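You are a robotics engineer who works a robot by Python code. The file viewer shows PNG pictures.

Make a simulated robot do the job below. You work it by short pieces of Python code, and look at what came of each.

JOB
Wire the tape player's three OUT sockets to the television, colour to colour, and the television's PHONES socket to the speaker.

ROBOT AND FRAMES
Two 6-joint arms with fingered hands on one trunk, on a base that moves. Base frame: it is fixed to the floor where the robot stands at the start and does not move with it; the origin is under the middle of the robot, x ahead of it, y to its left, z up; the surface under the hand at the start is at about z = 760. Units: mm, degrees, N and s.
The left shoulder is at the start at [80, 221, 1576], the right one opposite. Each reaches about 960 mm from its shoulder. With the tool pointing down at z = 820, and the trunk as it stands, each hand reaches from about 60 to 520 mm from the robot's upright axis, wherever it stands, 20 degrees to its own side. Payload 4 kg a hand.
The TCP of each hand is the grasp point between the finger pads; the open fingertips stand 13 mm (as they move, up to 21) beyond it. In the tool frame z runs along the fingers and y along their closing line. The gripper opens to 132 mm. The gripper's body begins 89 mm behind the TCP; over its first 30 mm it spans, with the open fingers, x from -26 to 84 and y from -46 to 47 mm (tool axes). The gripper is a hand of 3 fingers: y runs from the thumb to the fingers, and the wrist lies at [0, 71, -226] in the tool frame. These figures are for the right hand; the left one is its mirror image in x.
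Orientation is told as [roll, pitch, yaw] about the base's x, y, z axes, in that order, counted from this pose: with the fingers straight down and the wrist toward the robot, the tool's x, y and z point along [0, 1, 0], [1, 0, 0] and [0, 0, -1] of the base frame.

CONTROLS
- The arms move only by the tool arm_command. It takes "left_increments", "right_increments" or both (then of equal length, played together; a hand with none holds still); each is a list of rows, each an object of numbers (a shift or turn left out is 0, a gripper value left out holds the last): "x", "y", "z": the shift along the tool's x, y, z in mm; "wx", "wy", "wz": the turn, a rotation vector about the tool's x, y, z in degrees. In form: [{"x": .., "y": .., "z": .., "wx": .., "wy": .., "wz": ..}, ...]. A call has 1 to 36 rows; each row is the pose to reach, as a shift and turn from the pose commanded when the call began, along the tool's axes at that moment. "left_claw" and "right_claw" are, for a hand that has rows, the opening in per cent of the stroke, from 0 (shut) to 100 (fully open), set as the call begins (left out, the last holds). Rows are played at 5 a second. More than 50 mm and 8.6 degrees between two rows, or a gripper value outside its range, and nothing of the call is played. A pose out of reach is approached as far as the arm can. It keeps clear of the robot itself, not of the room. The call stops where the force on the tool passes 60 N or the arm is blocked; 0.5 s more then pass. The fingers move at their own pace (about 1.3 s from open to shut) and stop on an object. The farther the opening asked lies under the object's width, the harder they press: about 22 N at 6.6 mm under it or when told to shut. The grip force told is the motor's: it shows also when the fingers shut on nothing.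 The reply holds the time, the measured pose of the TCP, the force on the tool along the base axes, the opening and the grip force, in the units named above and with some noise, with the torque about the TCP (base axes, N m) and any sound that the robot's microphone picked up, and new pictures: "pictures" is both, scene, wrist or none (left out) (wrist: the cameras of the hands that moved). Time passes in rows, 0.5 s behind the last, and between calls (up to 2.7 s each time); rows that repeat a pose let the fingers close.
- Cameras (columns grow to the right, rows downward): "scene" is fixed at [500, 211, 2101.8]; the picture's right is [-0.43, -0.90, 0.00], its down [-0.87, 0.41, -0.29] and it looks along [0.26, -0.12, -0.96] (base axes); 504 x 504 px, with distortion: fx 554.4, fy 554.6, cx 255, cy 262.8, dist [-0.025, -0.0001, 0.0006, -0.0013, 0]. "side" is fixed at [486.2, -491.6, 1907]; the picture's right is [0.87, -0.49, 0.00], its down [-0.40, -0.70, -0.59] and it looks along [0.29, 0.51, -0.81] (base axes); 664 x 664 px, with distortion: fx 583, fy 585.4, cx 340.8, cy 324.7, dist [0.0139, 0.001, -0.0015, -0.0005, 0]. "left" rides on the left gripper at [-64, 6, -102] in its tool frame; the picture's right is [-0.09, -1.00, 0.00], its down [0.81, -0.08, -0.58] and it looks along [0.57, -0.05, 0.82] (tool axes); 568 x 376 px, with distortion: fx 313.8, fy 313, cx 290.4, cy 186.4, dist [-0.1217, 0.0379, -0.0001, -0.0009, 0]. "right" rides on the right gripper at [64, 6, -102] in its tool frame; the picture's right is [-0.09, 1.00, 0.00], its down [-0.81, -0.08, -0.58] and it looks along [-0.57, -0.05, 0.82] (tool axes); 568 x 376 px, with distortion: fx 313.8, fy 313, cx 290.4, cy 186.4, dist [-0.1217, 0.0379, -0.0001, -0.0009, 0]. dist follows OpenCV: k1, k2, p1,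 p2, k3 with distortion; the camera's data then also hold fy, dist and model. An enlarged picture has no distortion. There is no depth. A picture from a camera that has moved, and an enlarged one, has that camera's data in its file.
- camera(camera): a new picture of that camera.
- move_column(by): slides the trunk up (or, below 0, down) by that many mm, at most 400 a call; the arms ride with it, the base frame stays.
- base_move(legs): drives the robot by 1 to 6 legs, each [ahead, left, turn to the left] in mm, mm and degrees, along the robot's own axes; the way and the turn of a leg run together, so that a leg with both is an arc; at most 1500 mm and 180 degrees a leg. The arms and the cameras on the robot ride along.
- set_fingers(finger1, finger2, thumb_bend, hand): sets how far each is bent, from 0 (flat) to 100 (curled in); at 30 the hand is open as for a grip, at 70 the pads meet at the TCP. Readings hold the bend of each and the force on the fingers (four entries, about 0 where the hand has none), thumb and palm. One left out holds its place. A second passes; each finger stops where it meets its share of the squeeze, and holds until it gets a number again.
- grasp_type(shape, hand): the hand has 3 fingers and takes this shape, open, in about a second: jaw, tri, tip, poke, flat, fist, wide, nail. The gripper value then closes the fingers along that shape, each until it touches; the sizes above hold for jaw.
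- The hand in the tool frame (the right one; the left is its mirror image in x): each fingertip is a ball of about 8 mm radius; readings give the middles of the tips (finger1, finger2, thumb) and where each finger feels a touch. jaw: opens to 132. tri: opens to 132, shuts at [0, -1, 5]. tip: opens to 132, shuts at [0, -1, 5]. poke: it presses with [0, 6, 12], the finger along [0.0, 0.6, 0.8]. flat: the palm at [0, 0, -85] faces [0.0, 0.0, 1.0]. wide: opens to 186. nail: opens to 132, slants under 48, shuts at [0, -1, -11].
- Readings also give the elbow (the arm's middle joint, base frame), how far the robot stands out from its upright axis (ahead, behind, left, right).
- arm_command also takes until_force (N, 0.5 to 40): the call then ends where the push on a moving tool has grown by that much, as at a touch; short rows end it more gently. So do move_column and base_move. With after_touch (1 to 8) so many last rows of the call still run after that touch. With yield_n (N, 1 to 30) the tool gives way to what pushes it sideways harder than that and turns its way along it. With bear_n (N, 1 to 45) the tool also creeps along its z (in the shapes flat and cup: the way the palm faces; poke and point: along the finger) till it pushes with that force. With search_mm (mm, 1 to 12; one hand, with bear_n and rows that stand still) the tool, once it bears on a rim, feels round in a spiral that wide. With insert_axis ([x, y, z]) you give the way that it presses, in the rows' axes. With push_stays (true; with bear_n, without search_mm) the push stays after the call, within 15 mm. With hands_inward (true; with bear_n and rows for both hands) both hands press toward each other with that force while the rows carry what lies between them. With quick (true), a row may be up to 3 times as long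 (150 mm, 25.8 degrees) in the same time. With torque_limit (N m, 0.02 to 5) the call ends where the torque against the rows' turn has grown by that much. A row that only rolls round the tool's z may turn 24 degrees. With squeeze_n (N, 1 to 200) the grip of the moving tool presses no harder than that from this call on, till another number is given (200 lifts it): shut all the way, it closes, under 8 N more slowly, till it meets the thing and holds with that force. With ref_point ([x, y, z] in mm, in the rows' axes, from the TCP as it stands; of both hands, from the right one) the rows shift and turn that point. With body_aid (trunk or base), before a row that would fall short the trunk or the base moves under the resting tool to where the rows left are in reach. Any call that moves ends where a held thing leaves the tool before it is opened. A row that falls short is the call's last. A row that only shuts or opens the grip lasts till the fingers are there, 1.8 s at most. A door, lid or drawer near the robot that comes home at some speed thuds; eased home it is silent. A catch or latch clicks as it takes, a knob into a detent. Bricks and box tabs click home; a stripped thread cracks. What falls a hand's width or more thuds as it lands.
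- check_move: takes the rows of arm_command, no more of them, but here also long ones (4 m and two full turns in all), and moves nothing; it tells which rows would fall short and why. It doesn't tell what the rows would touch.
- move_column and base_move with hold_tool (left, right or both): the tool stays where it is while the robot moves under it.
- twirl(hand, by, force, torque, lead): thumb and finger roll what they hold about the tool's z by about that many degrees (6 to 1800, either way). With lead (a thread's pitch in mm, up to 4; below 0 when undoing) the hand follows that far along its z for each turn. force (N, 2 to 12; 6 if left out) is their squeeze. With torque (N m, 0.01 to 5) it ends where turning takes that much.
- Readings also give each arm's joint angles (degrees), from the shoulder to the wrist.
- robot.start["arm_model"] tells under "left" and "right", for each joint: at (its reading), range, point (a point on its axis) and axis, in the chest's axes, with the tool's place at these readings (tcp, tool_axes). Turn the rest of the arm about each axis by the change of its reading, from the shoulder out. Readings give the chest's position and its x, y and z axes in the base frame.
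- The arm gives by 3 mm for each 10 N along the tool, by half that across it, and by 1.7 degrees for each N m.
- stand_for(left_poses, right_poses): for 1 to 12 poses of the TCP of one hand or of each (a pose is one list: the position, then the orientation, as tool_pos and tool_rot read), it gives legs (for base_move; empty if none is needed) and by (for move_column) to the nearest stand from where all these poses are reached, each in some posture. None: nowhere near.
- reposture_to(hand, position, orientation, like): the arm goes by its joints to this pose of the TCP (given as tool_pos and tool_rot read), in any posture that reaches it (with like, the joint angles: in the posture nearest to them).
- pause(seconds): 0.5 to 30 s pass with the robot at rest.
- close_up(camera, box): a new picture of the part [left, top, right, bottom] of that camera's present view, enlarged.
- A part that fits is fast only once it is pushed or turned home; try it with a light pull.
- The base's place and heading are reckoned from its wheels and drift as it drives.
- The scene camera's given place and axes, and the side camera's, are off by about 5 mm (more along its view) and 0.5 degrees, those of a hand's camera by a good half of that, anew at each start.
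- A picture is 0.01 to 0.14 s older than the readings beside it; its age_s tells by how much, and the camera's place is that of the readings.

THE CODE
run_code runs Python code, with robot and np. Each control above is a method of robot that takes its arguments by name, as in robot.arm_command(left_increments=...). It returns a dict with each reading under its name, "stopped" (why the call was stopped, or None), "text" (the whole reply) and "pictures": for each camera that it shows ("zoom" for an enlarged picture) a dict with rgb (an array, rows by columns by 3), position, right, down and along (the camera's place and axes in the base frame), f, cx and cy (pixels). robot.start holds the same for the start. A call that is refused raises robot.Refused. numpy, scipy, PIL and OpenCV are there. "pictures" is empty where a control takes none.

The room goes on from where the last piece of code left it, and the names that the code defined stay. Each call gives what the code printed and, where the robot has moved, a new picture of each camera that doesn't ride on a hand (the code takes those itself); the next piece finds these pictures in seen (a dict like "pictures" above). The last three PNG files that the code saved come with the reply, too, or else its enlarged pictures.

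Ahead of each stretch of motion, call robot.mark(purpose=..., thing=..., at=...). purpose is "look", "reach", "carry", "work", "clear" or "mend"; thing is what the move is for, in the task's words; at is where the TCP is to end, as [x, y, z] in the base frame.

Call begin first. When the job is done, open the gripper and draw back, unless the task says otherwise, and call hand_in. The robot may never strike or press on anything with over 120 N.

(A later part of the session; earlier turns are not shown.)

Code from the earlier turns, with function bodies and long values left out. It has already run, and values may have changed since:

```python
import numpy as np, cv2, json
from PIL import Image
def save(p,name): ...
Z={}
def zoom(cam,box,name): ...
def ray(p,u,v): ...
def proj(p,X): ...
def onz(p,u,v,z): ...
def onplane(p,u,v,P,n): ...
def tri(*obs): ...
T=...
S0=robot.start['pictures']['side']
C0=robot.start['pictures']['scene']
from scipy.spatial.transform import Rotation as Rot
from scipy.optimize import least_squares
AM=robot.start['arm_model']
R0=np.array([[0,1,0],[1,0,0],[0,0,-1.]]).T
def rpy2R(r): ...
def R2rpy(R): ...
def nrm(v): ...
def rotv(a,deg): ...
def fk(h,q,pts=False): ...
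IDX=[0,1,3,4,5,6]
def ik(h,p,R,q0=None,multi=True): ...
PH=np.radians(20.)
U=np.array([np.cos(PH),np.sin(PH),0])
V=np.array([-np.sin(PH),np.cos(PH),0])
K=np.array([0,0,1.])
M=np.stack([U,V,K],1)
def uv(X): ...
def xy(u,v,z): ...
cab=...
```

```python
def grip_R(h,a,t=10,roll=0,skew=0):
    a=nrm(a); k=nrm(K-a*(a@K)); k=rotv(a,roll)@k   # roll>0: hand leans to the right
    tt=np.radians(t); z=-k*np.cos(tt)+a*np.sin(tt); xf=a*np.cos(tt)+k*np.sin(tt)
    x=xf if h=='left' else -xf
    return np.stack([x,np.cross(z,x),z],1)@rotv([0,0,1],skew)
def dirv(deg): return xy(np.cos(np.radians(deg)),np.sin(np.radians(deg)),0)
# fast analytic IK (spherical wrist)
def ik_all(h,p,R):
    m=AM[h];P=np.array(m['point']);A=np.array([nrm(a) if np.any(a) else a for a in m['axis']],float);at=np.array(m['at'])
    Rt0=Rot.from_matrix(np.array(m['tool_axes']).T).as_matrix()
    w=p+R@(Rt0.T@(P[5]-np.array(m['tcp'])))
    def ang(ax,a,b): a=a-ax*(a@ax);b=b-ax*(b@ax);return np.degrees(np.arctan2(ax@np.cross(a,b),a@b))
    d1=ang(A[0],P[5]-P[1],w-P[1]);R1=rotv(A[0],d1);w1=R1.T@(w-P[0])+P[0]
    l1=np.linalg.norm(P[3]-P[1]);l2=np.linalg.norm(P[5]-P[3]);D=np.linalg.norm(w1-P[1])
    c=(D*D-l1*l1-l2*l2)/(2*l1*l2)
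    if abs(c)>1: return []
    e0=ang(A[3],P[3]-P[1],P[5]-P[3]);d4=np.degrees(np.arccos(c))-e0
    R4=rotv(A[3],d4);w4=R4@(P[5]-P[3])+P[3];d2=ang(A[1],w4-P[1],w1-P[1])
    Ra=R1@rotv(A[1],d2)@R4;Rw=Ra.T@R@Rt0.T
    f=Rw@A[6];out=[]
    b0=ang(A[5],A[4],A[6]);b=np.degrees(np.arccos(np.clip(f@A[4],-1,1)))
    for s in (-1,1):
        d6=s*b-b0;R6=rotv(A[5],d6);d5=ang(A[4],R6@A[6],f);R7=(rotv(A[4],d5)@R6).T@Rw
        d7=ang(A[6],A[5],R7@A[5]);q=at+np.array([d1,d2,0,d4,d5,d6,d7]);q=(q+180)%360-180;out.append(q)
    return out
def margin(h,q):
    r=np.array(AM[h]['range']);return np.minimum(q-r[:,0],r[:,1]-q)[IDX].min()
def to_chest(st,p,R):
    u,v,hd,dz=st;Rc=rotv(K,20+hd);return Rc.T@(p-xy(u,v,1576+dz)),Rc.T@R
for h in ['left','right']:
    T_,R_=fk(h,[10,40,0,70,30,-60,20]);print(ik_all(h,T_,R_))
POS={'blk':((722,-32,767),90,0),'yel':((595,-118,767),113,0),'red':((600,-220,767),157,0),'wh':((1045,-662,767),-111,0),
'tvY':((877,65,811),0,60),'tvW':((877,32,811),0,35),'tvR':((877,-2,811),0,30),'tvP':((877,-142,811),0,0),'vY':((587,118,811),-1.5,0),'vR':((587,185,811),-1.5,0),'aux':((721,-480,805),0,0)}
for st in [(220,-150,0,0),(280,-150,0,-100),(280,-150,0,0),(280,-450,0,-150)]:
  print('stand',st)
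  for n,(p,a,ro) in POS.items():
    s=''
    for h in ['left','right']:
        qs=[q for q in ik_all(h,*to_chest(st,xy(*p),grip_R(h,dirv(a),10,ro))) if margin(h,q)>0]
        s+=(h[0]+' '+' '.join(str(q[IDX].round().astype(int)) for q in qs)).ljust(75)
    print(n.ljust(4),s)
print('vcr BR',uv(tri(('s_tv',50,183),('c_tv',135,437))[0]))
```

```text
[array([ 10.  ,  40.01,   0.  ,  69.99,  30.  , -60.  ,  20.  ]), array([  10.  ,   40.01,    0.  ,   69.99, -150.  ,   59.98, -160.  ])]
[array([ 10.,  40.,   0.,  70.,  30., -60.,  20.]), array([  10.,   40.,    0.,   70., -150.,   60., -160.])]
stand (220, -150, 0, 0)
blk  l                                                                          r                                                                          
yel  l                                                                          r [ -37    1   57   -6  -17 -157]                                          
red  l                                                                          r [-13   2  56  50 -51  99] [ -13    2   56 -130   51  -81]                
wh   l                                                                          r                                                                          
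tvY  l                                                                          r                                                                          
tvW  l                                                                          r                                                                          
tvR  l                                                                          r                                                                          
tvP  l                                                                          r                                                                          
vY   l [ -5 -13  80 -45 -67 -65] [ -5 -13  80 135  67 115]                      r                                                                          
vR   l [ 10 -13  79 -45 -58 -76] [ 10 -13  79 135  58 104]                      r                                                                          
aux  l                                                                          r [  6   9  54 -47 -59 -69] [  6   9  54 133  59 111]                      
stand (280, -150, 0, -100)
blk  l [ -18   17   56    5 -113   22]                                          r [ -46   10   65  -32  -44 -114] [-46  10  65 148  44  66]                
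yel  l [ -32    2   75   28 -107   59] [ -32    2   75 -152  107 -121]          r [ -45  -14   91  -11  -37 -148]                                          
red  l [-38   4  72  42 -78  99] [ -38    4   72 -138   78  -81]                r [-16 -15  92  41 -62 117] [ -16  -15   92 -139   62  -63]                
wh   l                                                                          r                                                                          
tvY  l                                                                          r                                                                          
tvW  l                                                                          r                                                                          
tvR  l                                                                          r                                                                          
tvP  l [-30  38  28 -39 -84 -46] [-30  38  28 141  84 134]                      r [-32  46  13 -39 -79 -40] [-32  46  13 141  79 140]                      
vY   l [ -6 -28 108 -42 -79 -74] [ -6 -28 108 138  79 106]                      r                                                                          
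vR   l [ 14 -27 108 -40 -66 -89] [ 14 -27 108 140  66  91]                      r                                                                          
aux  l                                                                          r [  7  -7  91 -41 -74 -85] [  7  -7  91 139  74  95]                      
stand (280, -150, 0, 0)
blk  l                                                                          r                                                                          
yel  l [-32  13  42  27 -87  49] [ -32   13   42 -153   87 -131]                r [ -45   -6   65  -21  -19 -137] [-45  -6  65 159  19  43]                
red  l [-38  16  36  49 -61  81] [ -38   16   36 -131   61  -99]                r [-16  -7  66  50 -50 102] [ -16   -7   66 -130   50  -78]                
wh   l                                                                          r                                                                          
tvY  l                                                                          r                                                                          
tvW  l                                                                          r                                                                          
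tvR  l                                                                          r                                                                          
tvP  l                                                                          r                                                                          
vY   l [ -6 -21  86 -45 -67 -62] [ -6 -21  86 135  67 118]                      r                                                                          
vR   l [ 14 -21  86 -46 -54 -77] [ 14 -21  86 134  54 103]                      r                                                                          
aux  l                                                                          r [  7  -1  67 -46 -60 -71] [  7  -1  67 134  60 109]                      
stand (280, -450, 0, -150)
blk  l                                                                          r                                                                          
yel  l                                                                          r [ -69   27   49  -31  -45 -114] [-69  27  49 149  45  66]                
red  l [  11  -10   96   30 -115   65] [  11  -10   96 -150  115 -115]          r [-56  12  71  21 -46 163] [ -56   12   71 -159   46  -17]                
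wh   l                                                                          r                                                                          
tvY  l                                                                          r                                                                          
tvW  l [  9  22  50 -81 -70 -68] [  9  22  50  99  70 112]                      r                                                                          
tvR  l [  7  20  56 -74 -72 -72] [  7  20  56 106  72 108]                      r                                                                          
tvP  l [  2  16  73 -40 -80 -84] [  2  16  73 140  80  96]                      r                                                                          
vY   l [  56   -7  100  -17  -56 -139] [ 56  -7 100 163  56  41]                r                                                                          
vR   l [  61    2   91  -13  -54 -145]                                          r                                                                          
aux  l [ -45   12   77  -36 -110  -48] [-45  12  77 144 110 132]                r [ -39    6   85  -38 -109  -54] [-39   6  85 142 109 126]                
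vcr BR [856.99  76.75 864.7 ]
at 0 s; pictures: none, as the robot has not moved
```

```python
import itertools,time
def best_margin(h,st,p,R):
    qs=ik_all(h,*to_chest(st,p,R))
    return max([margin(h,q) for q in qs],default=-99)
t0=time.time()
sts=list(itertools.product([260,320],range(-600,101,100),[0],[0,-100,-200,-300]))
for h in ['left','right']:
  print(h)
  for st in sts:
    ok=[n for n,(p,a,ro) in POS.items() if best_margin(h,st,xy(*p),grip_R(h,dirv(a),10,ro))>6]
    if len(ok)>=4 or 'wh' in ok: print(st,ok)
print(time.time()-t0)
```

```text
left
(260, -600, 0, -100) ['tvP', 'vY', 'vR', 'aux']
(260, -600, 0, -200) ['tvW', 'tvR', 'tvP', 'vY', 'vR', 'aux']
(260, -600, 0, -300) ['tvY', 'tvW', 'tvR', 'tvP', 'vY', 'vR']
(260, -500, 0, 0) ['yel', 'red', 'vY', 'vR', 'aux']
(260, -500, 0, -100) ['blk', 'tvP', 'vY', 'vR', 'aux']
(260, -500, 0, -200) ['tvW', 'tvR', 'tvP', 'vY', 'vR']
(260, -500, 0, -300) ['tvY', 'tvW', 'tvR', 'tvP', 'vY', 'vR']
(260, -400, 0, 0) ['yel', 'red', 'vY', 'vR']
(260, -400, 0, -100) ['blk', 'red', 'tvR', 'tvP', 'vY', 'vR', 'aux']
(260, -400, 0, -200) ['tvY', 'tvW', 'tvR', 'tvP', 'vY', 'vR']
(260, -400, 0, -300) ['tvY', 'tvW', 'tvR', 'tvP', 'vY', 'vR']
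(260, -300, 0, 0) ['yel', 'red', 'vY', 'vR']
(260, -300, 0, -100) ['red', 'tvP', 'vY', 'vR']
(260, -300, 0, -200) ['red', 'tvW', 'tvR', 'tvP', 'vY', 'vR']
(260, -300, 0, -300) ['tvY', 'tvW', 'tvR', 'tvP', 'vY', 'vR']
(260, -200, 0, 0) ['yel', 'red', 'vY', 'vR']
(260, -200, 0, -100) ['red', 'tvP', 'vY', 'vR']
(260, -200, 0, -200) ['red', 'tvW', 'tvR', 'tvP', 'vY', 'vR']
(260, -200, 0, -300) ['red', 'tvY', 'tvW', 'tvR', 'vY', 'vR']
(260, -100, 0, -100) ['blk', 'yel', 'red', 'vY', 'vR']
(260, -100, 0, -200) ['red', 'tvW', 'tvR', 'tvP', 'vY', 'vR']
(260, 0, 0, -100) ['yel', 'red', 'vY', 'vR']
(320, -600, 0, 0) ['yel', 'red', 'tvP', 'vY', 'aux']
(320, -600, 0, -100) ['blk', 'tvR', 'tvP', 'vY', 'vR', 'aux']
(320, -600, 0, -200) ['tvY', 'tvW', 'tvR', 'tvP', 'vY', 'vR']
(320, -600, 0, -300) ['tvY', 'tvW', 'tvR', 'tvP', 'vY', 'vR']
(320, -500, 0, 0) ['yel', 'red', 'tvP', 'vY', 'vR', 'aux']
(320, -500, 0, -100) ['blk', 'tvW', 'tvR', 'tvP', 'vY', 'vR', 'aux']
(320, -500, 0, -200) ['tvY', 'tvW', 'tvR', 'tvP', 'vY', 'vR']
(320, -500, 0, -300) ['tvY', 'tvW', 'tvR', 'tvP', 'vY', 'vR']
(320, -400, 0, 0) ['blk', 'yel', 'red', 'tvP', 'vY', 'vR']
(320, -400, 0, -100) ['red', 'tvW', 'tvR', 'tvP', 'vY', 'vR', 'aux']
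(320, -400, 0, -200) ['tvY', 'tvW', 'tvR', 'tvP', 'vY', 'vR']
(320, -400, 0, -300) ['tvY', 'tvW', 'tvR', 'tvP', 'vY', 'vR']
(320, -300, 0, 0) ['blk', 'yel', 'red', 'tvP', 'vY', 'vR']
(320, -300, 0, -100) ['red', 'tvW', 'tvR', 'tvP', 'vY', 'vR', 'aux']
(320, -300, 0, -200) ['red', 'tvY', 'tvW', 'tvR', 'tvP', 'vY', 'vR']
(320, -300, 0, -300) ['tvY', 'tvW', 'tvR', 'vY', 'vR']
(320, -200, 0, 0) ['blk', 'yel', 'red', 'vY', 'vR']
(320, -200, 0, -100) ['red', 'tvW', 'tvR', 'tvP', 'vY', 'vR']
(320, -200, 0, -200) ['red', 'tvY', 'tvW', 'tvR', 'tvP', 'vY', 'vR']
(320, -200, 0, -300) ['red', 'tvY', 'tvW', 'tvR']
(320, -100, 0, 0) ['yel', 'red', 'vY', 'vR']
(320, -100, 0, -100) ['yel', 'red', 'tvP', 'vY', 'vR']
(320, -100, 0, -200) ['red', 'tvP', 'vY', 'vR']
(320, 0, 0, -100) ['blk', 'yel', 'red', 'vY', 'vR']
right
(260, -300, 0, -200) ['blk', 'yel', 'red', 'aux']
(260, -300, 0, -300) ['blk', 'yel', 'red', 'tvP']
(260, -200, 0, -100) ['blk', 'yel', 'red', 'aux']
(260, -200, 0, -200) ['blk', 'yel', 'red', 'tvY', 'tvW', 'tvR', 'tvP', 'aux']
(260, -200, 0, -300) ['blk', 'yel', 'red', 'tvY', 'tvW', 'tvR', 'aux']
(260, -100, 0, -100) ['blk', 'red', 'tvR', 'tvP', 'vY', 'aux']
(260, -100, 0, -200) ['blk', 'yel', 'red', 'tvY', 'tvW', 'tvR', 'tvP', 'aux']
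(260, -100, 0, -300) ['blk', 'yel', 'red', 'tvY', 'tvW', 'tvR', 'aux']
(260, 0, 0, 0) ['blk', 'yel', 'red', 'vY', 'aux']
(260, 0, 0, -100) ['blk', 'yel', 'red', 'tvY', 'tvW', 'tvR', 'tvP', 'vR', 'aux']
(260, 0, 0, -200) ['blk', 'yel', 'red', 'tvY', 'tvW', 'tvR', 'tvP', 'aux']
(260, 0, 0, -300) ['blk', 'red', 'tvY', 'tvW', 'tvR', 'tvP', 'aux']
(260, 100, 0, 0) ['yel', 'red', 'vY', 'vR', 'aux']
(260, 100, 0, -100) ['yel', 'red', 'tvY', 'tvW', 'tvR', 'tvP', 'aux']
(260, 100, 0, -200) ['yel', 'red', 'tvY', 'tvW', 'tvR', 'tvP', 'aux']
(260, 100, 0, -300) ['yel', 'tvY', 'tvW', 'tvR', 'tvP', 'aux']
(320, -300, 0, -100) ['blk', 'yel', 'red', 'aux']
(320, -300, 0, -200) ['blk', 'yel', 'red', 'tvP', 'aux']
(320, -300, 0, -300) ['blk', 'yel', 'red', 'tvY', 'tvW', 'tvR']
(320, -200, 0, -100) ['blk', 'yel', 'red', 'tvP', 'aux']
(320, -200, 0, -200) ['blk', 'yel', 'red', 'tvY', 'tvW', 'tvR', 'tvP', 'aux']
(320, -200, 0, -300) ['blk', 'yel', 'red', 'tvY', 'tvW', 'tvR', 'aux']
(320, -100, 0, 0) ['blk', 'yel', 'red', 'aux']
(320, -100, 0, -100) ['blk', 'yel', 'red', 'tvY', 'tvW', 'tvR', 'tvP', 'aux']
(320, -100, 0, -200) ['blk', 'yel', 'red', 'tvY', 'tvW', 'tvR', 'tvP', 'aux']
(320, -100, 0, -300) ['blk', 'yel', 'red', 'tvY', 'tvW', 'aux']
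(320, 0, 0, 0) ['blk', 'yel', 'red', 'tvR', 'tvP', 'vY', 'aux']
(320, 0, 0, -100) ['blk', 'yel', 'red', 'tvY', 'tvW', 'tvR', 'tvP', 'aux']
(320, 0, 0, -200) ['blk', 'red', 'tvY', 'tvW', 'tvR', 'tvP', 'aux']
(320, 0, 0, -300) ['blk', 'tvY', 'tvW', 'aux']
(320, 100, 0, 0) ['blk', 'yel', 'red', 'tvW', 'tvR', 'tvP', 'vY', 'vR', 'aux']
(320, 100, 0, -100) ['blk', 'yel', 'red', 'tvY', 'tvW', 'tvR', 'tvP', 'aux']
(320, 100, 0, -200) ['blk', 'yel', 'tvY', 'tvW', 'tvR', 'tvP', 'aux']
(320, 100, 0, -300) ['blk', 'yel', 'tvY', 'tvW', 'tvP', 'aux']
2.42453670501709
at 0 s; pictures: none, as the robot has not moved
```

```python
from scipy.interpolate import PchipInterpolator, CubicSpline
ST=dict(robot.start)
def upd(r):
    for k,v in r.items():
        if k not in('pictures',): ST[k]=v
    return r
def pose(h): return np.array(ST[h+'_tool_pos'],float),rpy2R(ST[h+'_tool_rot'])
def chest(): return np.array(ST['chest position'],float),Rot.from_matrix(np.array(ST['chest axes']).T).as_matrix()
def stand_chest(st): return xy(st[0],st[1],1576+st[3]),rotv(K,20+st[2])
BOX={'tv':([893,-222,760],[1260,136,1125]),'vcr':([604,77,760],[862,435,866]),'spk':([738,-553,760],[921,-401,1002]),'table':([515,-745,700],[1255,600,761])}
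def dbox(P,b):
    lo,hi=map(np.array,b);d=np.maximum(lo-P,P-hi);return np.where((d<0).all(-1),d.max(-1),np.linalg.norm(np.maximum(d,0),axis=-1))
def spheres(h,q,ch,op=25):
    T_,R_,P=fk(h,q,True);c,Rc=ch;s=1 if h=='right' else -1;S=[];y0=op/2+8
    def seg(a,b,r,n,nm):
        for t in np.linspace(0,1,n): S.append((*(a+(b-a)*t),r,nm))
    W=lambda *x:T_+R_@np.array(x,float)
    for x,sg in((12,1),(-12,1),(0,-1)):
        seg(W(x,sg*y0,8),W(x,sg*(y0+10),-16),8.5,4,0);seg(W(x,sg*(y0+10),-16),W(x,sg*(y0/2+30),-45),10,4,1);seg(W(x,sg*(y0/2+30),-45),W(x,sg*36,-88),10.5,5,1)
    seg(W(0,-20,-112),W(0,20,-112),29,3,2);seg(W(s*40,6,-110),W(s*68,6,-106),19,2,3)
    seg(W(0,8,-148),W(0,71,-226),38,5,4)
    fa=nrm(P[5]-P[4]);fl=nrm(W(0,-.64,.77)-T_);ax=nrm(np.cross(fa,fl))
    seg(P[5]-ax*22,P[5]+ax*22,40,3,5);seg(P[5]-fa*60,P[4],52,5,6);seg(P[4],P[3],58,3,6);seg(P[3],P[1],65,6,7)
    S=np.array(S);S[:,:3]=S[:,:3]@Rc.T+c;return S
NM=['tip','finger','palm','cam','flange','wrist','forearm','upper']
def follow(h,path,ch=None,q0=None,op=25,verbose=True,skip=()):
    ch=ch or chest();q=np.array(ST[h+'_joint angles'] if q0 is None else q0,float);Q=[];worst={}
    for i,(p,R) in enumerate(path):
        qs=ik_all(h,ch[1].T@(p-ch[0]),ch[1].T@R)
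        if not qs: print('  row',i,'out of reach');Q.append(q);continue
        qs=[q+(a-q+180)%360-180 for a in qs];qn=min(qs,key=lambda a:np.abs(a-q).sum());
        if np.abs(qn-q).max()>30 and i>0: print('  row',i,'jump',(qn-q).round())
        q=qn;Q.append(q);S=spheres(h,q,ch,op);Pu=uv(S[:,:3])
        for b in BOX:
            d=dbox(Pu,BOX[b])-S[:,3]
            for grp,mask in(('tip',S[:,4]==0),('rest',S[:,4]>0)):
                j=np.where(mask)[0][d[mask].argmin()]
                if d[j]<worst.get((b,grp),(1e9,))[0]: worst[(b,grp)]=(round(float(d[j])),NM[int(S[j,4])],i)
    Q=np.array(Q)
    if verbose:
        mg=[margin(h,a) for a in Q];print(' ',h,len(path),'rows; joint margin %.0f at row %d'%(min(mg),np.argmin(mg)),'min|q6| %.0f'%np.abs(Q[:,5]).min(),'end',Q[-1][IDX].round(),{k[0]+':'+v[1]:(v[0],v[2]) for k,v in worst.items() if v[0]<60})
    return Q
def resample(f,dmax=40,amax=7,n=None,ease=True):
    s=np.linspace(0,1,301);PR=[f(a) for a in s];P=np.array([a[0] for a in PR]);RR=Rot.from_matrix(np.array([a[1] for a in PR]))
    d=np.maximum(np.linalg.norm(np.diff(P,axis=0),axis=1)/dmax,np.degrees((RR[:-1].inv()*RR[1:]).magnitude())/amax)+1e-9
    L=np.r_[0,np.cumsum(d)]
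    def prof(n):
        w=np.ones(n)
        if ease and n>=4: w[0]=.55;w[-1]=.35;w[-2]=.7
        return w
    if n is None:
        n=1
        while prof(n).sum()<L[-1]: n+=1
    w=prof(n);return [f(a) for a in np.interp(np.cumsum(w)/w.sum()*L[-1],L,s)]
def jfun(h,qs,ch=None):
    ch=ch or chest();qs=np.array([ST[h+'_joint angles']]+list(qs),float);sp=PchipInterpolator(np.linspace(0,1,len(qs)),qs) if len(qs)>2 else (lambda s:qs[0]+(qs[1]-qs[0])*s)
    T0,R0_=fk(h,qs[0]);p0,Rm=pose(h);dp=p0-(ch[1]@T0+ch[0]);dR=Rot.from_matrix(Rm@(ch[1]@R0_).T).as_rotvec()
    def f(s):
        T_,R_=fk(h,sp(s));return ch[1]@T_+ch[0]+dp*(1-s),Rot.from_rotvec(dR*(1-s)).as_matrix()@ch[1]@R_
    return f
def cfun(way):
    P=np.array([w[0] for w in way],float);Rs=[w[1] for w in way]
    rv=[Rot.from_matrix(Rs[i+1]@Rs[i].T).as_rotvec() for i in range(len(way)-1)]
    d=np.array([max(np.linalg.norm(P[i+1]-P[i]),200*np.linalg.norm(rv[i]),1e-3) for i in range(len(way)-1)])**.7;t=np.r_[0,np.cumsum(d)]/d.sum()
    sp=PchipInterpolator(t,P) if len(way)>2 else (lambda s:P[0]+(P[1]-P[0])*s)
    def f(s):
        i=min(np.searchsorted(t,s,side='right')-1,len(way)-2);a=(s-t[i])/(t[i+1]-t[i])
        return sp(s),Rot.from_rotvec(rv[i]*a).as_matrix()@Rs[i]
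    return f
def rows(h,path,base=None):
    p0,Rb=base or pose(h);out=[]
    for p,R in path:
        d=Rb.T@(p-p0);w=np.degrees(Rot.from_matrix(Rb.T@R).as_rotvec())
        out.append(dict(x=float(d[0]),y=float(d[1]),z=float(d[2]),wx=float(w[0]),wy=float(w[1]),wz=float(w[2])))
    return out
def show(h):
    p,R=pose(h);print(h,'uv',uv(p),'rpy',ST[h+'_tool_rot'],'F',uv(ST[h+'_force']),'M',uv(ST[h+'_moment']),'open',ST[h+'_opening'],'grip',ST[h+'_finger_force'],'q',ST[h+'_joint angles']);print('   tips',ST[h+'_fingertips'],'ff',ST[h+'_finger forces'],'bend',ST[h+'_bend'],'stopped',ST['stopped'])
for st in [(270,-100,0,-100),(270,-100,0,-150),(290,-130,0,-130)]:
  print('stand',st)
  for n,(p,a,ro) in POS.items():
    s=''
    for h in ['left','right']:
        if n=='tvY' and h=='right': ro=82
        qs=[q for q in ik_all(h,*to_chest(st,xy(*p),grip_R(h,dirv(a),12,ro))) if margin(h,q)>-10]
        s+=(h[0]+' '+' '.join(str(q[IDX].round().astype(int)) for q in qs)).ljust(75)
    print(n.ljust(4),s)
```

```text
stand (270, -100, 0, -100)
blk  l [ -24   24   45    7 -109   28] [ -24   24   45 -173  109 -152]          r [ -39    4   72  -25  -40 -123] [-39   4  72 155  40  57]                
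yel  l [ -37    9   66   30 -104   65] [ -37    9   66 -150  104 -115]          r [ -33  -18   94    4  -35 -168]                                          
red  l [-42  13  61  43 -75 101] [ -42   13   61 -137   75  -79]                r [ -4 -14  91  43 -72 109] [  -4  -14   91 -137   72  -71]                
wh   l                                                                          r                                                                          
tvY  l                                                                          r                                                                          
tvW  l                                                                          r [-31  40  25 -11 -60 -47] [-31  40  25 169  60 133]                      
tvR  l                                                                          r [-29  35  34 -15 -67 -48] [-29  35  34 165  67 132]                      
tvP  l                                                                          r [-27  33  37 -40 -84 -49] [-27  33  37 140  84 131]                      
vY   l [-20 -26 107 -41 -87 -62] [-20 -26 107 139  87 118]                      r [ -69   34   36  -22 -105  -14] [-69  34  36 158 105 166]                
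vR   l [ -1 -27 108 -42 -74 -76] [ -1 -27 108 138  74 104]                      r                                                                          
aux  l                                                                          r [ 15  -5  89 -39 -67 -90] [ 15  -5  89 141  67  90]                      
stand (270, -100, 0, -150)
blk  l [ -24   19   61    8 -121   30] [ -24   19   61 -172  121 -150]          r [ -39    2   83  -21  -49 -128] [-39   2  83 159  49  52]                
yel  l [ -37    7   78   31 -112   70] [ -37    7   78 -149  112 -110]          r [ -33  -20  104    4  -43 -167]                                          
red  l [-42  10  74  42 -82 108] [ -42   10   74 -138   82  -72]                r [ -4 -16 101  41 -78 115] [  -4  -16  101 -139   78  -65]                
wh   l                                                                          r                                                                          
tvY  l                                                                          r                                                                          
tvW  l                                                                          r [-31  32  47 -10 -75 -50] [-31  32  47 170  75 130]                      
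tvR  l                                                                          r [-29  30  52 -14 -80 -52] [-29  30  52 166  80 128]                      
tvP  l [-34  40  34 -38 -91 -46] [-34  40  34 142  91 134]                      r [-27  28  54 -40 -93 -57] [-27  28  54 140  93 123]                      
vY   l [-20 -27 116 -41 -93 -67] [-20 -27 116 139  93 113]                      r [ -69   29   53  -24 -116  -19] [-69  29  53 156 116 161]                
vR   l [ -1 -29 117 -41 -79 -81] [ -1 -29 117 139  79  99]                      r                                                                          
aux  l                                                                          r [ 15  -6  99 -37 -73 -96] [ 15  -6  99 143  73  84]                      
stand (290, -130, 0, -130)
blk  l [ -22   15   64    6 -119   27]                                          r [ -44    4   78  -26  -47 -120] [-44   4  78 154  47  60]                
yel  l [ -36    2   80   30 -111   67] [ -36    2   80 -150  111 -113]          r [ -42  -19  100   -5  -40 -154]                                          
red  l [-41   5  76  42 -81 105] [ -41    5   76 -138   81  -75]                r [-11 -18  99  41 -70 118] [ -11  -18   99 -139   70  -62]                
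wh   l                                                                          r                                                                          
tvY  l                                                                          r                                                                          
tvW  l                                                                          r [-34  34  41 -10 -71 -45] [-34  34  41 170  71 135]                      
tvR  l [-30  37  22 -63 -96 -44] [-30  37  22 117  96 136]                      r [-33  31  47 -14 -76 -47] [-33  31  47 166  76 133]                      
tvP  l [-33  32  44 -39 -92 -48] [-33  32  44 141  92 132]                      r [-31  29  49 -39 -92 -51] [-31  29  49 141  92 129]                      
vY   l [-13 -31 115 -42 -84 -69] [-13 -31 115 138  84 111]                      r [ -72   37   36  -21 -109  -13] [-72  37  36 159 109 167]                
vR   l [  9 -31 115 -40 -70 -86] [  9 -31 115 140  70  94]                      r                                                                          
aux  l                                                                          r [ 11 -10  99 -39 -73 -90] [ 11 -10  99 141  73  90]
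at 0 s; pictures: none, as the robot has not moved
```

```python
st1=(290,-100,0,-140)
def ikq(h,st,p,R,near):
    qs=ik_all(h,*to_chest(st,p,R));return min(qs,key=lambda a:np.abs(a-near).sum())
qR=ikq('right',st1,xy(722,-45,885),grip_R('right',dirv(90),12),np.array([-40,0,0,90,-25,-50,-120]))
qL=ikq('left',st1,xy(600,250,1030),grip_R('left',dirv(90),12),np.array([10,0,0,90,0,-100,0]))
print(qR,qL)
for v in (200,250,300):
  for a in (45,70,90,110):
    for u_ in (520,580):
      print(u_,v,a,ikq('left',st1,xy(u_,v,1010),grip_R('left',dirv(a),12),np.array([10,0,0,90,0,-100,0])).round())
pR=resample(jfun('right',[qR]));follow('right',pR);print(np.array([p for p,R in pR]).round())
```

```text
[ -38.87   -1.95    0.    105.69  -17.71  -66.26 -135.11] [  15.3    -1.42    0.    131.06  -57.58 -157.49  -59.92]
520 200 45 [  -1.  -28.    0.  149.  -51. -133.  -72.]
580 200 45 [  -1.  -17.    0.  141.  -54. -136.  -76.]
520 200 70 [   3.  -21.    0.  145.  -50. -149.  -57.]
580 200 70 [   3.  -11.    0.  137.  -53. -150.  -60.]
520 200 90 [   8.  -17.    0.  142.  -43. -158.  -40.]
580 200 90 [   7.   -8.    0.  134.  -44. -160.  -40.]
520 200 110 [  14.  -14.    0.  140.  -22. -165.   -9.]
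580 200 110 [  12.   -5.    0.  131.  -16. -167.   -2.]
520 250 45 [  15.  -27.    0.  148.  -49. -123.  -84.]
580 250 45 [  12.  -16.    0.  141.  -52. -128.  -84.]
520 250 70 [  17.  -20.    0.  144.  -53. -140.  -70.]
580 250 70 [  13.  -10.    0.  136.  -55. -144.  -69.]
520 250 90 [  20.  -15.    0.  140.  -52. -152.  -57.]
580 250 90 [  16.   -6.    0.  132.  -51. -155.  -54.]
520 250 110 [  25.  -12.    0.  137.  -42. -161.  -36.]
580 250 110 [  20.   -3.    0.  129.  -36. -164.  -27.]
520 300 45 [  30.  -23.    0.  146.  -47. -115.  -94.]
580 300 45 [  23.  -13.    0.  139.  -50. -121.  -92.]
520 300 70 [  29.  -16.    0.  141.  -53. -133.  -79.]
580 300 70 [  23.   -8.    0.  134.  -55. -137.  -77.]
520 300 90 [  31.  -12.    0.  137.  -55. -145.  -67.]
580 300 90 [  25.   -3.    0.  129.  -54. -149.  -63.]
520 300 110 [  34.   -8.    0.  134.  -50. -156.  -51.]
580 300 110 [  28.   -0.    0.  126.  -45. -159.  -42.]
  right 28 rows; joint margin 2 at row 0 min|q6| 66 end [ -39.   -2.  106.  -18.  -66. -135.] {}
[[ 624. -268.  982.]
 [ 630. -247.  977.]
 [ 634. -225.  973.]
 [ 637. -203.  970.]
 [ 638. -182.  967.]
 [ 637. -161.  966.]
 [ 635. -140.  965.]
 [ 631. -121.  964.]
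 [ 625. -101.  964.]
 [ 619.  -83.  965.]
 [ 611.  -66.  966.]
 [ 602.  -50.  967.]
 [ 591.  -35.  968.]
 [ 581.  -21.  970.]
 [ 569.   -9.  972.]
 [ 557.    3.  974.]
 [ 545.   13.  976.]
 [ 533.   21.  979.]
 [ 520.   29.  982.]
 [ 508.   36.  985.]
 [ 496.   41.  989.]
 [ 485.   45.  993.]
 [ 474.   49.  997.]
 [ 463.   52. 1003.]
 [ 454.   54. 1009.]
 [ 444.   55. 1015.]
 [ 439.   56. 1021.]
 [ 436.   56. 1023.]]
at 0 s; pictures: none, as the robot has not moved
```

```python
for q in ([22,5,0,105,-20,-80,-30],[25,5,0,115,-25,-100,-40],[28,0,0,120,-25,-100,-40],[28,5,0,115,-25,-110,-40]):
    T_,R_=fk('left',q);c,Rc=stand_chest(st1);print(q,uv(Rc@T_+c),uv((Rc@R_)[:,2]))
    S=spheres('left',np.array(q,float),(c,Rc),132);print({b:round((dbox(uv(S[:,:3]),BOX[b])-S[:,3]).min()) for b in BOX})
```

```text
[22, 5, 0, 105, -20, -80, -30] [897.46 362.56 996.58] [ 0.85  0.26 -0.45]
{'tv': 143, 'vcr': 65, 'spk': 565, 'table': 170}
[25, 5, 0, 115, -25, -100, -40] [ 826.19  381.69 1021.81] [ 0.71  0.31 -0.63]
{'tv': 183, 'vcr': 99, 'spk': 569, 'table': 204}
[28, 0, 0, 120, -25, -100, -40] [ 783.14  390.13 1016.95] [ 0.69  0.35 -0.63]
{'tv': 205, 'vcr': 94, 'spk': 574, 'table': 199}
[28, 5, 0, 115, -25, -110, -40] [ 781.8   390.3  1000.26] [ 0.59  0.31 -0.75]
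{'tv': 200, 'vcr': 81, 'spk': 573, 'table': 186}
at 0 s; pictures: none, as the robot has not moved
```

```python
qL=np.array([28,-5,0,123,-25,-105,-40.])
pR=resample(jfun('right',[qR]),amax=7.5);pL=resample(jfun('left',[qL]),n=len(pR));follow('left',pL,op=132);follow('right',pR,op=132)
robot.mark(purpose='reach',thing='black cable plug for PHONES',at=[float(a) for a in pR[-1][0]])
r=upd(robot.arm_command(right_increments=rows('right',pR),left_increments=rows('left',pL),right_claw=20,left_claw=20,pictures='wrist'))
show('right');show('left');print(ST['chest position'],ST['stands out'])
save(r['pictures']['right'],'r.png');Z['r_free']=r['pictures']['right'];Z['l_free']=r['pictures']['left'];save(r['pictures']['left'],'l.png')
```

```text
left 27 rows; joint margin 1 at row 0 min|q6| 105 end [  28.   -5.  123.  -25. -105.  -40.] {}
  right 27 rows; joint margin 2 at row 0 min|q6| 66 end [ -39.   -2.  106.  -18.  -66. -135.] {}
right uv [ 426.39  -95.39 1021.9 ] rpy [-11.7, -0.1, 179.7] F [-0.53  0.3   0.1 ] M [ 0.01 -0.04  0.  ] open 24.9 grip 0.0 q [-39.4, -2.3, 0.0, 106.2, -18.4, -66.7, -134.5]
   tips [[12.4, 21.0, 5.3], [-12.3, 21.4, 4.5], [0.6, -22.4, 5.2]] ff [0.0, 0.0, 0.1, 0.0, 0.0, 0.0] bend [62.0, 62.0, 62.0] stopped None
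left uv [ 582.53  285.37 1128.2 ] rpy [31.6, -32.2, -21.7] F [-0.04  0.76 -0.1 ] M [0.01 0.02 0.01] open 27.1 grip 0.1 q [28.0, -5.4, 0.0, 123.9, -25.2, -105.6, -40.3]
   tips [[-12.4, 21.5, 5.6], [11.9, 20.5, 4.6], [0.2, -22.2, 4.3]] ff [0.0, 0.0, 0.0, 0.1, 0.0, 0.1] bend [62.0, 62.0, 62.0] stopped None
[1.3, 1.2, 1575.0] [498.0, 290.0, 488.0, 321.0]
at 7 s; pictures: scene, side, r.png, l.png
```

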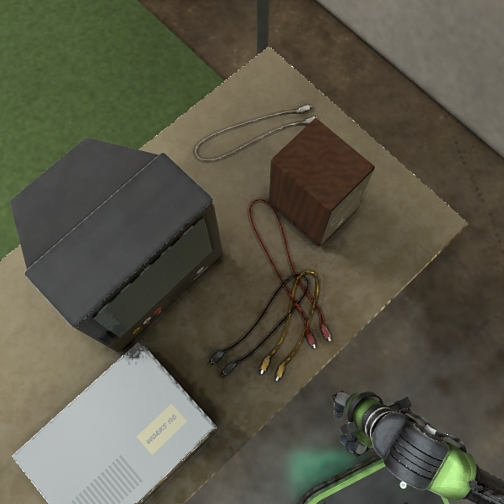

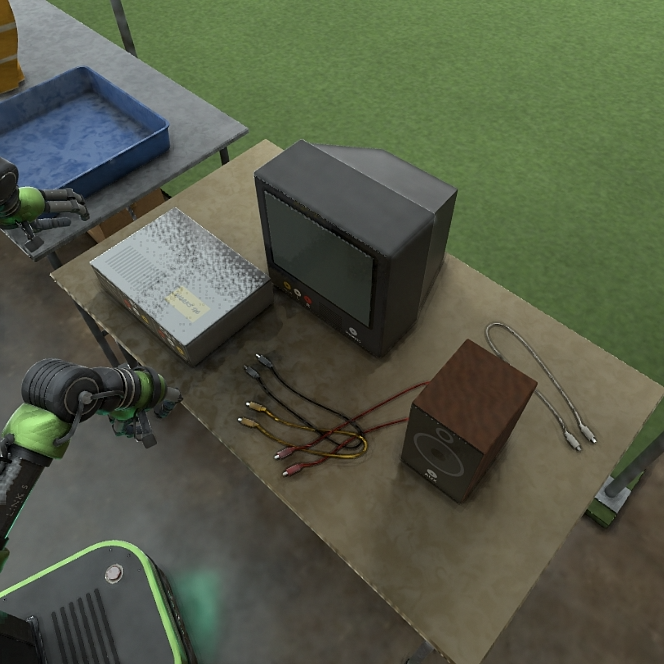

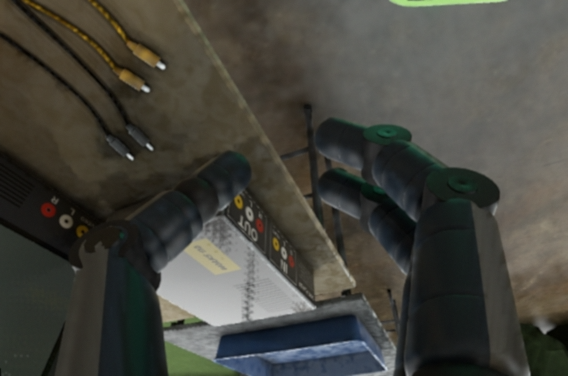

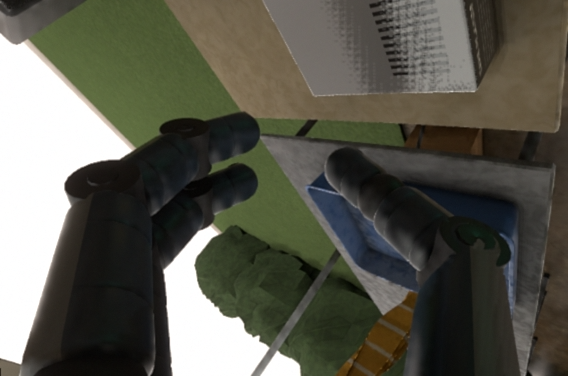

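```python
def tool_cam(p,h):
    P,R=pose(h);q=dict(p);q['position']=R.T@(p['position']-P)
    for k in('right','down','along'): q[k]=R.T@p[k]
    return q
tc=tool_cam(Z['r_free'],'right');print({k:tc[k] for k in('position','right','down','along')})
print('tips',proj(tc,[[12,21,5],[-12,21,5],[0,-22,4.5]]))
for n,(a,b,x) in {'DIP':(388,133,21),'PIP':(461,186,22.5),'tPIP':(105,236,11)}.items(): print(n,onplane(tc,a,b,[x,0,0],np.array([1.,0,0])))
zoom('right',[180,90,440,262],'r_tips');
zoom('side',[100,350,200,450],'s_rh2');
zoom('side',[395,430,475,510],'s_aux');
```

```text
{'position': array([  62.65,    5.32, -103.96]), 'right': array([-0.09,  1.  , -0.  ]), 'down': array([-0.81, -0.08, -0.58]), 'along': array([-0.57, -0.05,  0.82])}
tips [[343.81 126.48]
 [343.69 179.02]
 [236.88 163.34]]
DIP [ 21.    30.25 -21.09]
PIP [ 22.5   38.14 -51.33]
tPIP [ 11.   -48.49 -46.57]
r_tips (377, 568, 3) {'position': array([ 427.7,  -26.2, 1111. ]), 'right': array([-1.  ,  0.1 ,  0.02]), 'down': array([0.08, 0.68, 0.73]), 'along': array([ 0.05,  0.73, -0.68]), 'f': 660.1, 'cx': 239.1, 'cy': 211.4, 'age_s': 0.072}
s_rh2 (664, 664, 3) {'position': array([ 486.2, -491.6, 1907. ]), 'right': array([ 0.87, -0.49,  0.  ]), 'down': array([-0.4 , -0.7 , -0.59]), 'along': array([ 0.29,  0.51, -0.81]), 'f': 3888.4, 'cx': 1601.7, 'cy': -168.2, 'age_s': 0.091}
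s_aux (664, 664, 3) {'position': array([ 486.2, -491.6, 1907. ]), 'right': array([ 0.87, -0.49,  0.  ]), 'down': array([-0.4 , -0.7 , -0.59]), 'along': array([ 0.29,  0.51, -0.81]), 'f': 4844.6, 'cx': -450.7, 'cy': -870.4, 'age_s': 0.091}
at 7 s; pictures: r_tips.png, s_rh2.png, s_aux.png
```

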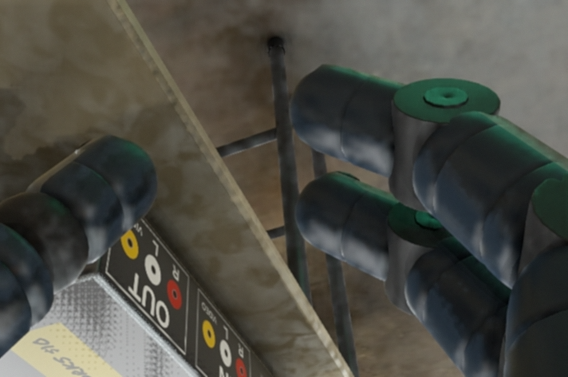

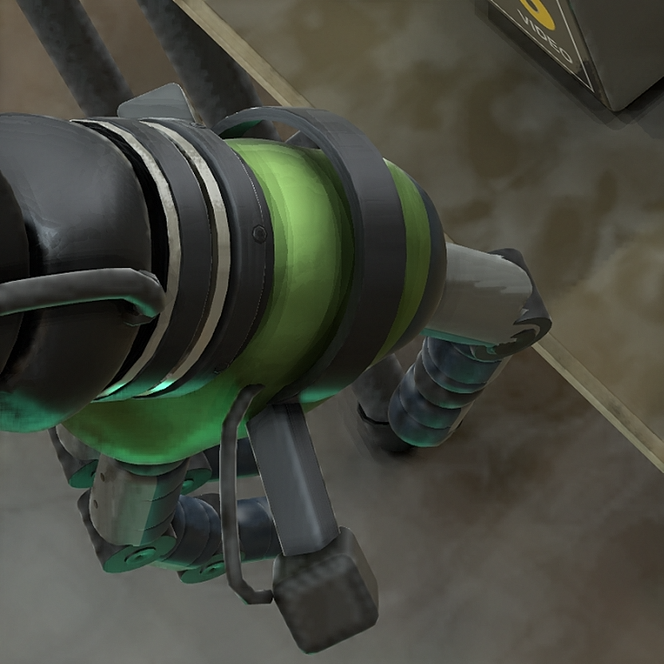

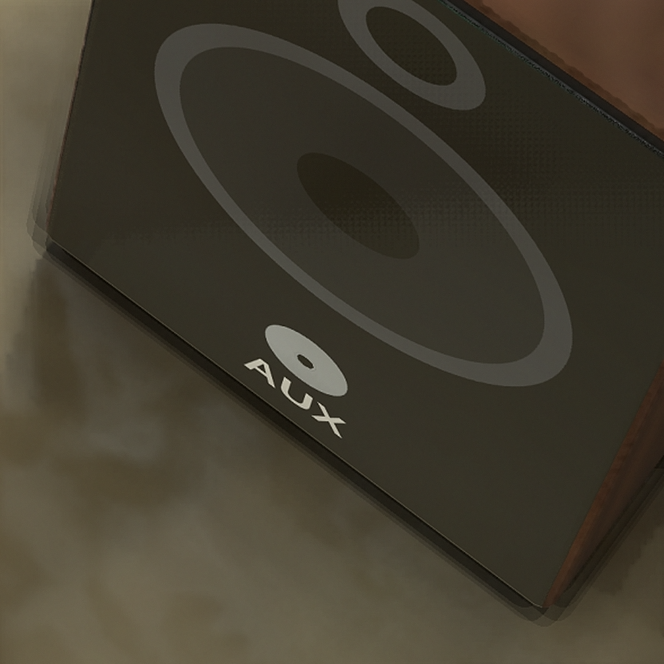

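```python
print('aux',uv(tri(('s_aux',306,360),('c_spk',325,403))[0]),uv(onplane(Z['s_aux'],306,360,xy(741,-404,800),U)),'bottom',uv(onz(Z['s_aux'],47,250,760)),uv(onz(Z['s_aux'],545,609,760)))
def leg_to(u,v,hd):
    x,y,h0=ST['robot x, y, heading'];d=rotv(K,-h0)@(xy(u,v,0)-np.array([x,y,0]));th=20+hd-h0
    d=rotv(K,-th/2)@d/np.sinc(np.radians(th)/2/np.pi);return [float(d[0]),float(d[1]),float(th)]
print(ST['robot x, y, heading'],leg_to(290,-100,0))
robot.mark(purpose='reach',thing='black cable plug for PHONES',at=[float(a) for a in xy(722,-45,885)])
r=upd(robot.base_move(legs=[leg_to(290,-100,0)]));print(ST['robot x, y, heading'],uv([*ST['robot x, y, heading'][:2],0]),ST['stopped']);show('right');show('left')
r=robot.camera(camera='right');Z['r1']=r['pictures']['right'];save(Z['r1'],'r.png');print(r.keys())
```

```text
aux [ 739.75 -477.49  800.5 ] [ 741.   -479.09  804.21] bottom [ 740.64 -407.04  760.  ] [ 745.16 -552.73  760.  ]
[2.5, -1.7, 0.2] [302.2130263891216, -46.77180717188109, 19.8]
[296.1, 10.6, 20.0] [281.87 -91.31   0.  ] None
right uv [ 718.91  -37.86 1023.  ] rpy [-11.7, -0.2, -160.1] F [ 0.18 -0.38 -0.1 ] M [-0.01  0.04 -0.01] open 24.9 grip 0.0 q [-39.3, -2.3, 0.0, 106.3, -18.3, -66.7, -134.6]
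   tips [[12.4, 21.0, 5.3], [-12.3, 21.4, 4.5], [0.6, -22.4, 5.2]] ff [0.0, 0.0, 0.0, 0.0, 0.0, 0.1] bend [62.0, 62.0, 62.0] stopped None
left uv [ 733.09  372.43 1127.1 ] rpy [31.7, -32.1, -1.6] F [-0.5   0.08  0.7 ] M [-0.01  0.01  0.01] open 27.1 grip 0.0 q [27.9, -5.3, 0.0, 123.8, -25.2, -105.7, -40.3]
   tips [[-12.4, 21.5, 5.6], [11.9, 20.5, 4.6], [0.2, -22.2, 4.3]] ff [0.0, 0.1, 0.0, 0.0, 0.0, 0.0] bend [62.0, 62.0, 62.0] stopped None
dict_keys(['stopped', 'text', 'taken', 'pictures'])
at 9 s; pictures: scene, side, r.png
```

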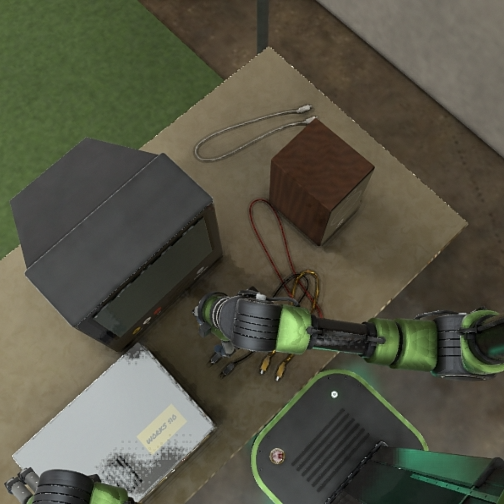

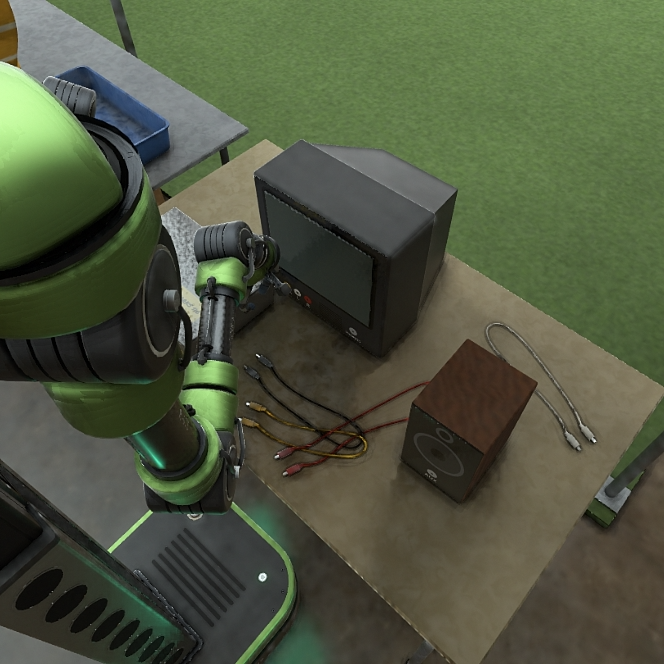

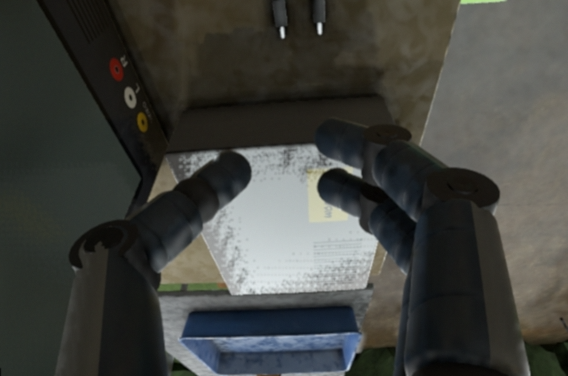

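```python
import io,contextlib
def qz(cam,box,name,sv=True):
    p=robot.close_up(camera=cam,box=[float(b) for b in box])['pictures']['zoom'];Z[name]=p
    if cam in('left','right'): p['pose']=pose(cam)
    if sv: save(p,name+'.png')
    return p
qz('right',[240,0,360,80],'r1_pl',False);qz('right',[60,45,200,140],'r1_tv',False)
r=upd(robot.move_column(by=-140));show('right');show('left');print(ST['chest position'],ST['trunk travel left (down, up)'])
Z['r2']=robot.camera(camera='right')['pictures']['right'];save(Z['r2'],'r.png')
Image.fromarray(np.vstack([Z['r1_pl']['rgb'],Z['r1_tv']['rgb']])).save('r1.png');print(Z['r1_pl']['rgb'].shape,Z['r1_tv']['rgb'].shape)
```

```text
right uv [717.25 -37.15 885.2 ] rpy [-11.7, -0.1, -160.1] F [-0.19  0.07  0.2 ] M [-0.02  0.03  0.02] open 24.9 grip 0.0 q [-39.2, -2.2, 0.0, 106.4, -18.3, -66.8, -134.6]
   tips [[12.4, 21.0, 5.3], [-12.3, 21.4, 4.5], [0.6, -22.4, 5.2]] ff [0.1, 0.0, 0.0, 0.0, 0.0, 0.0] bend [62.0, 62.0, 62.0] stopped None
left uv [731.7  372.72 991.3 ] rpy [31.7, -32.2, -1.5] F [ 0.12 -0.26  0.1 ] M [-0.02  0.02 -0.01] open 27.1 grip 0.1 q [27.8, -5.2, 0.0, 124.0, -25.3, -105.9, -40.3]
   tips [[-12.4, 21.5, 5.6], [11.9, 20.5, 4.6], [0.2, -22.2, 4.3]] ff [0.2, 0.0, 0.0, 0.1, 0.0, 0.0] bend [62.0, 62.0, 62.0] stopped None
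[299.8, 10.7, 1435.3] [-689.0, 151.0]
(377, 568, 3) (377, 568, 3)
at 12 s; pictures: scene, side, r.png, r1.png
```

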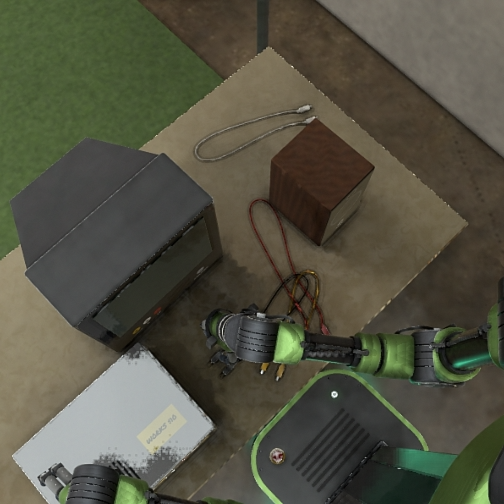

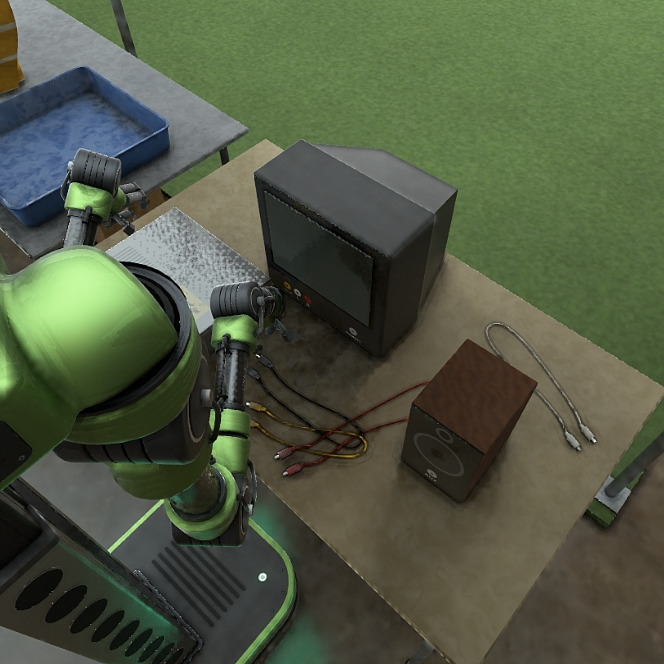

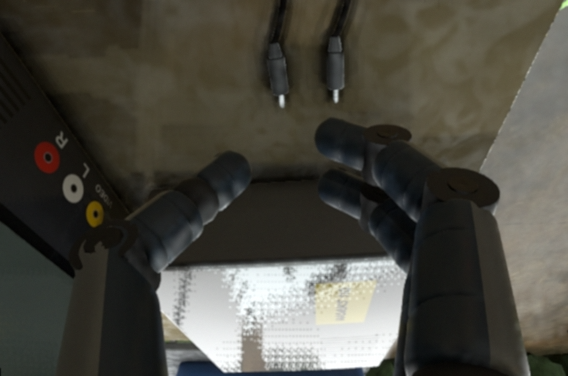

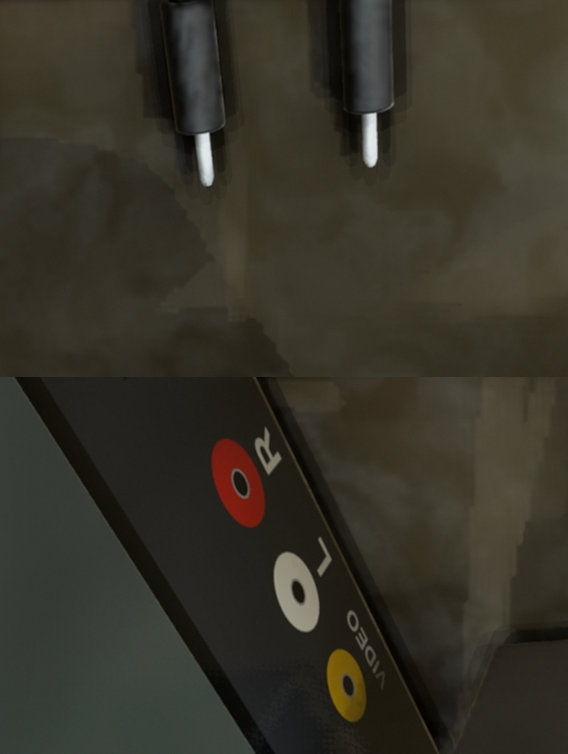

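```python
qz('right',[230,20,380,120],'r2_pl');qz('right',[10,125,180,240],'r2_tv');qz('right',[205,105,385,225],'r2_tips')
for n in ['r1_pl','r1_tv','r2_pl','r2_tv','r2_tips']: print(n,Z[n]['position'],Z[n]['f'],Z[n]['cx'],Z[n]['cy'],Z[n]['right'].round(4).tolist())
print([robot.camera(camera='right')['pictures']['right']['position'].tolist() for i in range(3)])
```

```text
r1_pl [ 709.8  130.6 1111. ] 1345.1 239.7 840.2 [-0.9673, -0.2524, 0.0245]
r1_tv [ 709.8  130.6 1111. ] 1112.5 887.3 543.3 [-0.9673, -0.2524, 0.0245]
r2_pl [708.8 130.6 973.2] 1101.3 229.4 611.5 [-0.968, -0.25, 0.0216]
r2_tv [708.8 130.6 973.2] 923.6 897.5 200.6 [-0.968, -0.25, 0.0216]
r2_tips [708.8 130.6 973.2] 964.6 269.0 255.8 [-0.968, -0.25, 0.0216]
[[708.8, 130.6, 973.2], [708.8, 130.6, 973.2], [708.8, 130.6, 973.2]]
at 12 s; pictures: r2_pl.png, r2_tv.png, r2_tips.png
```

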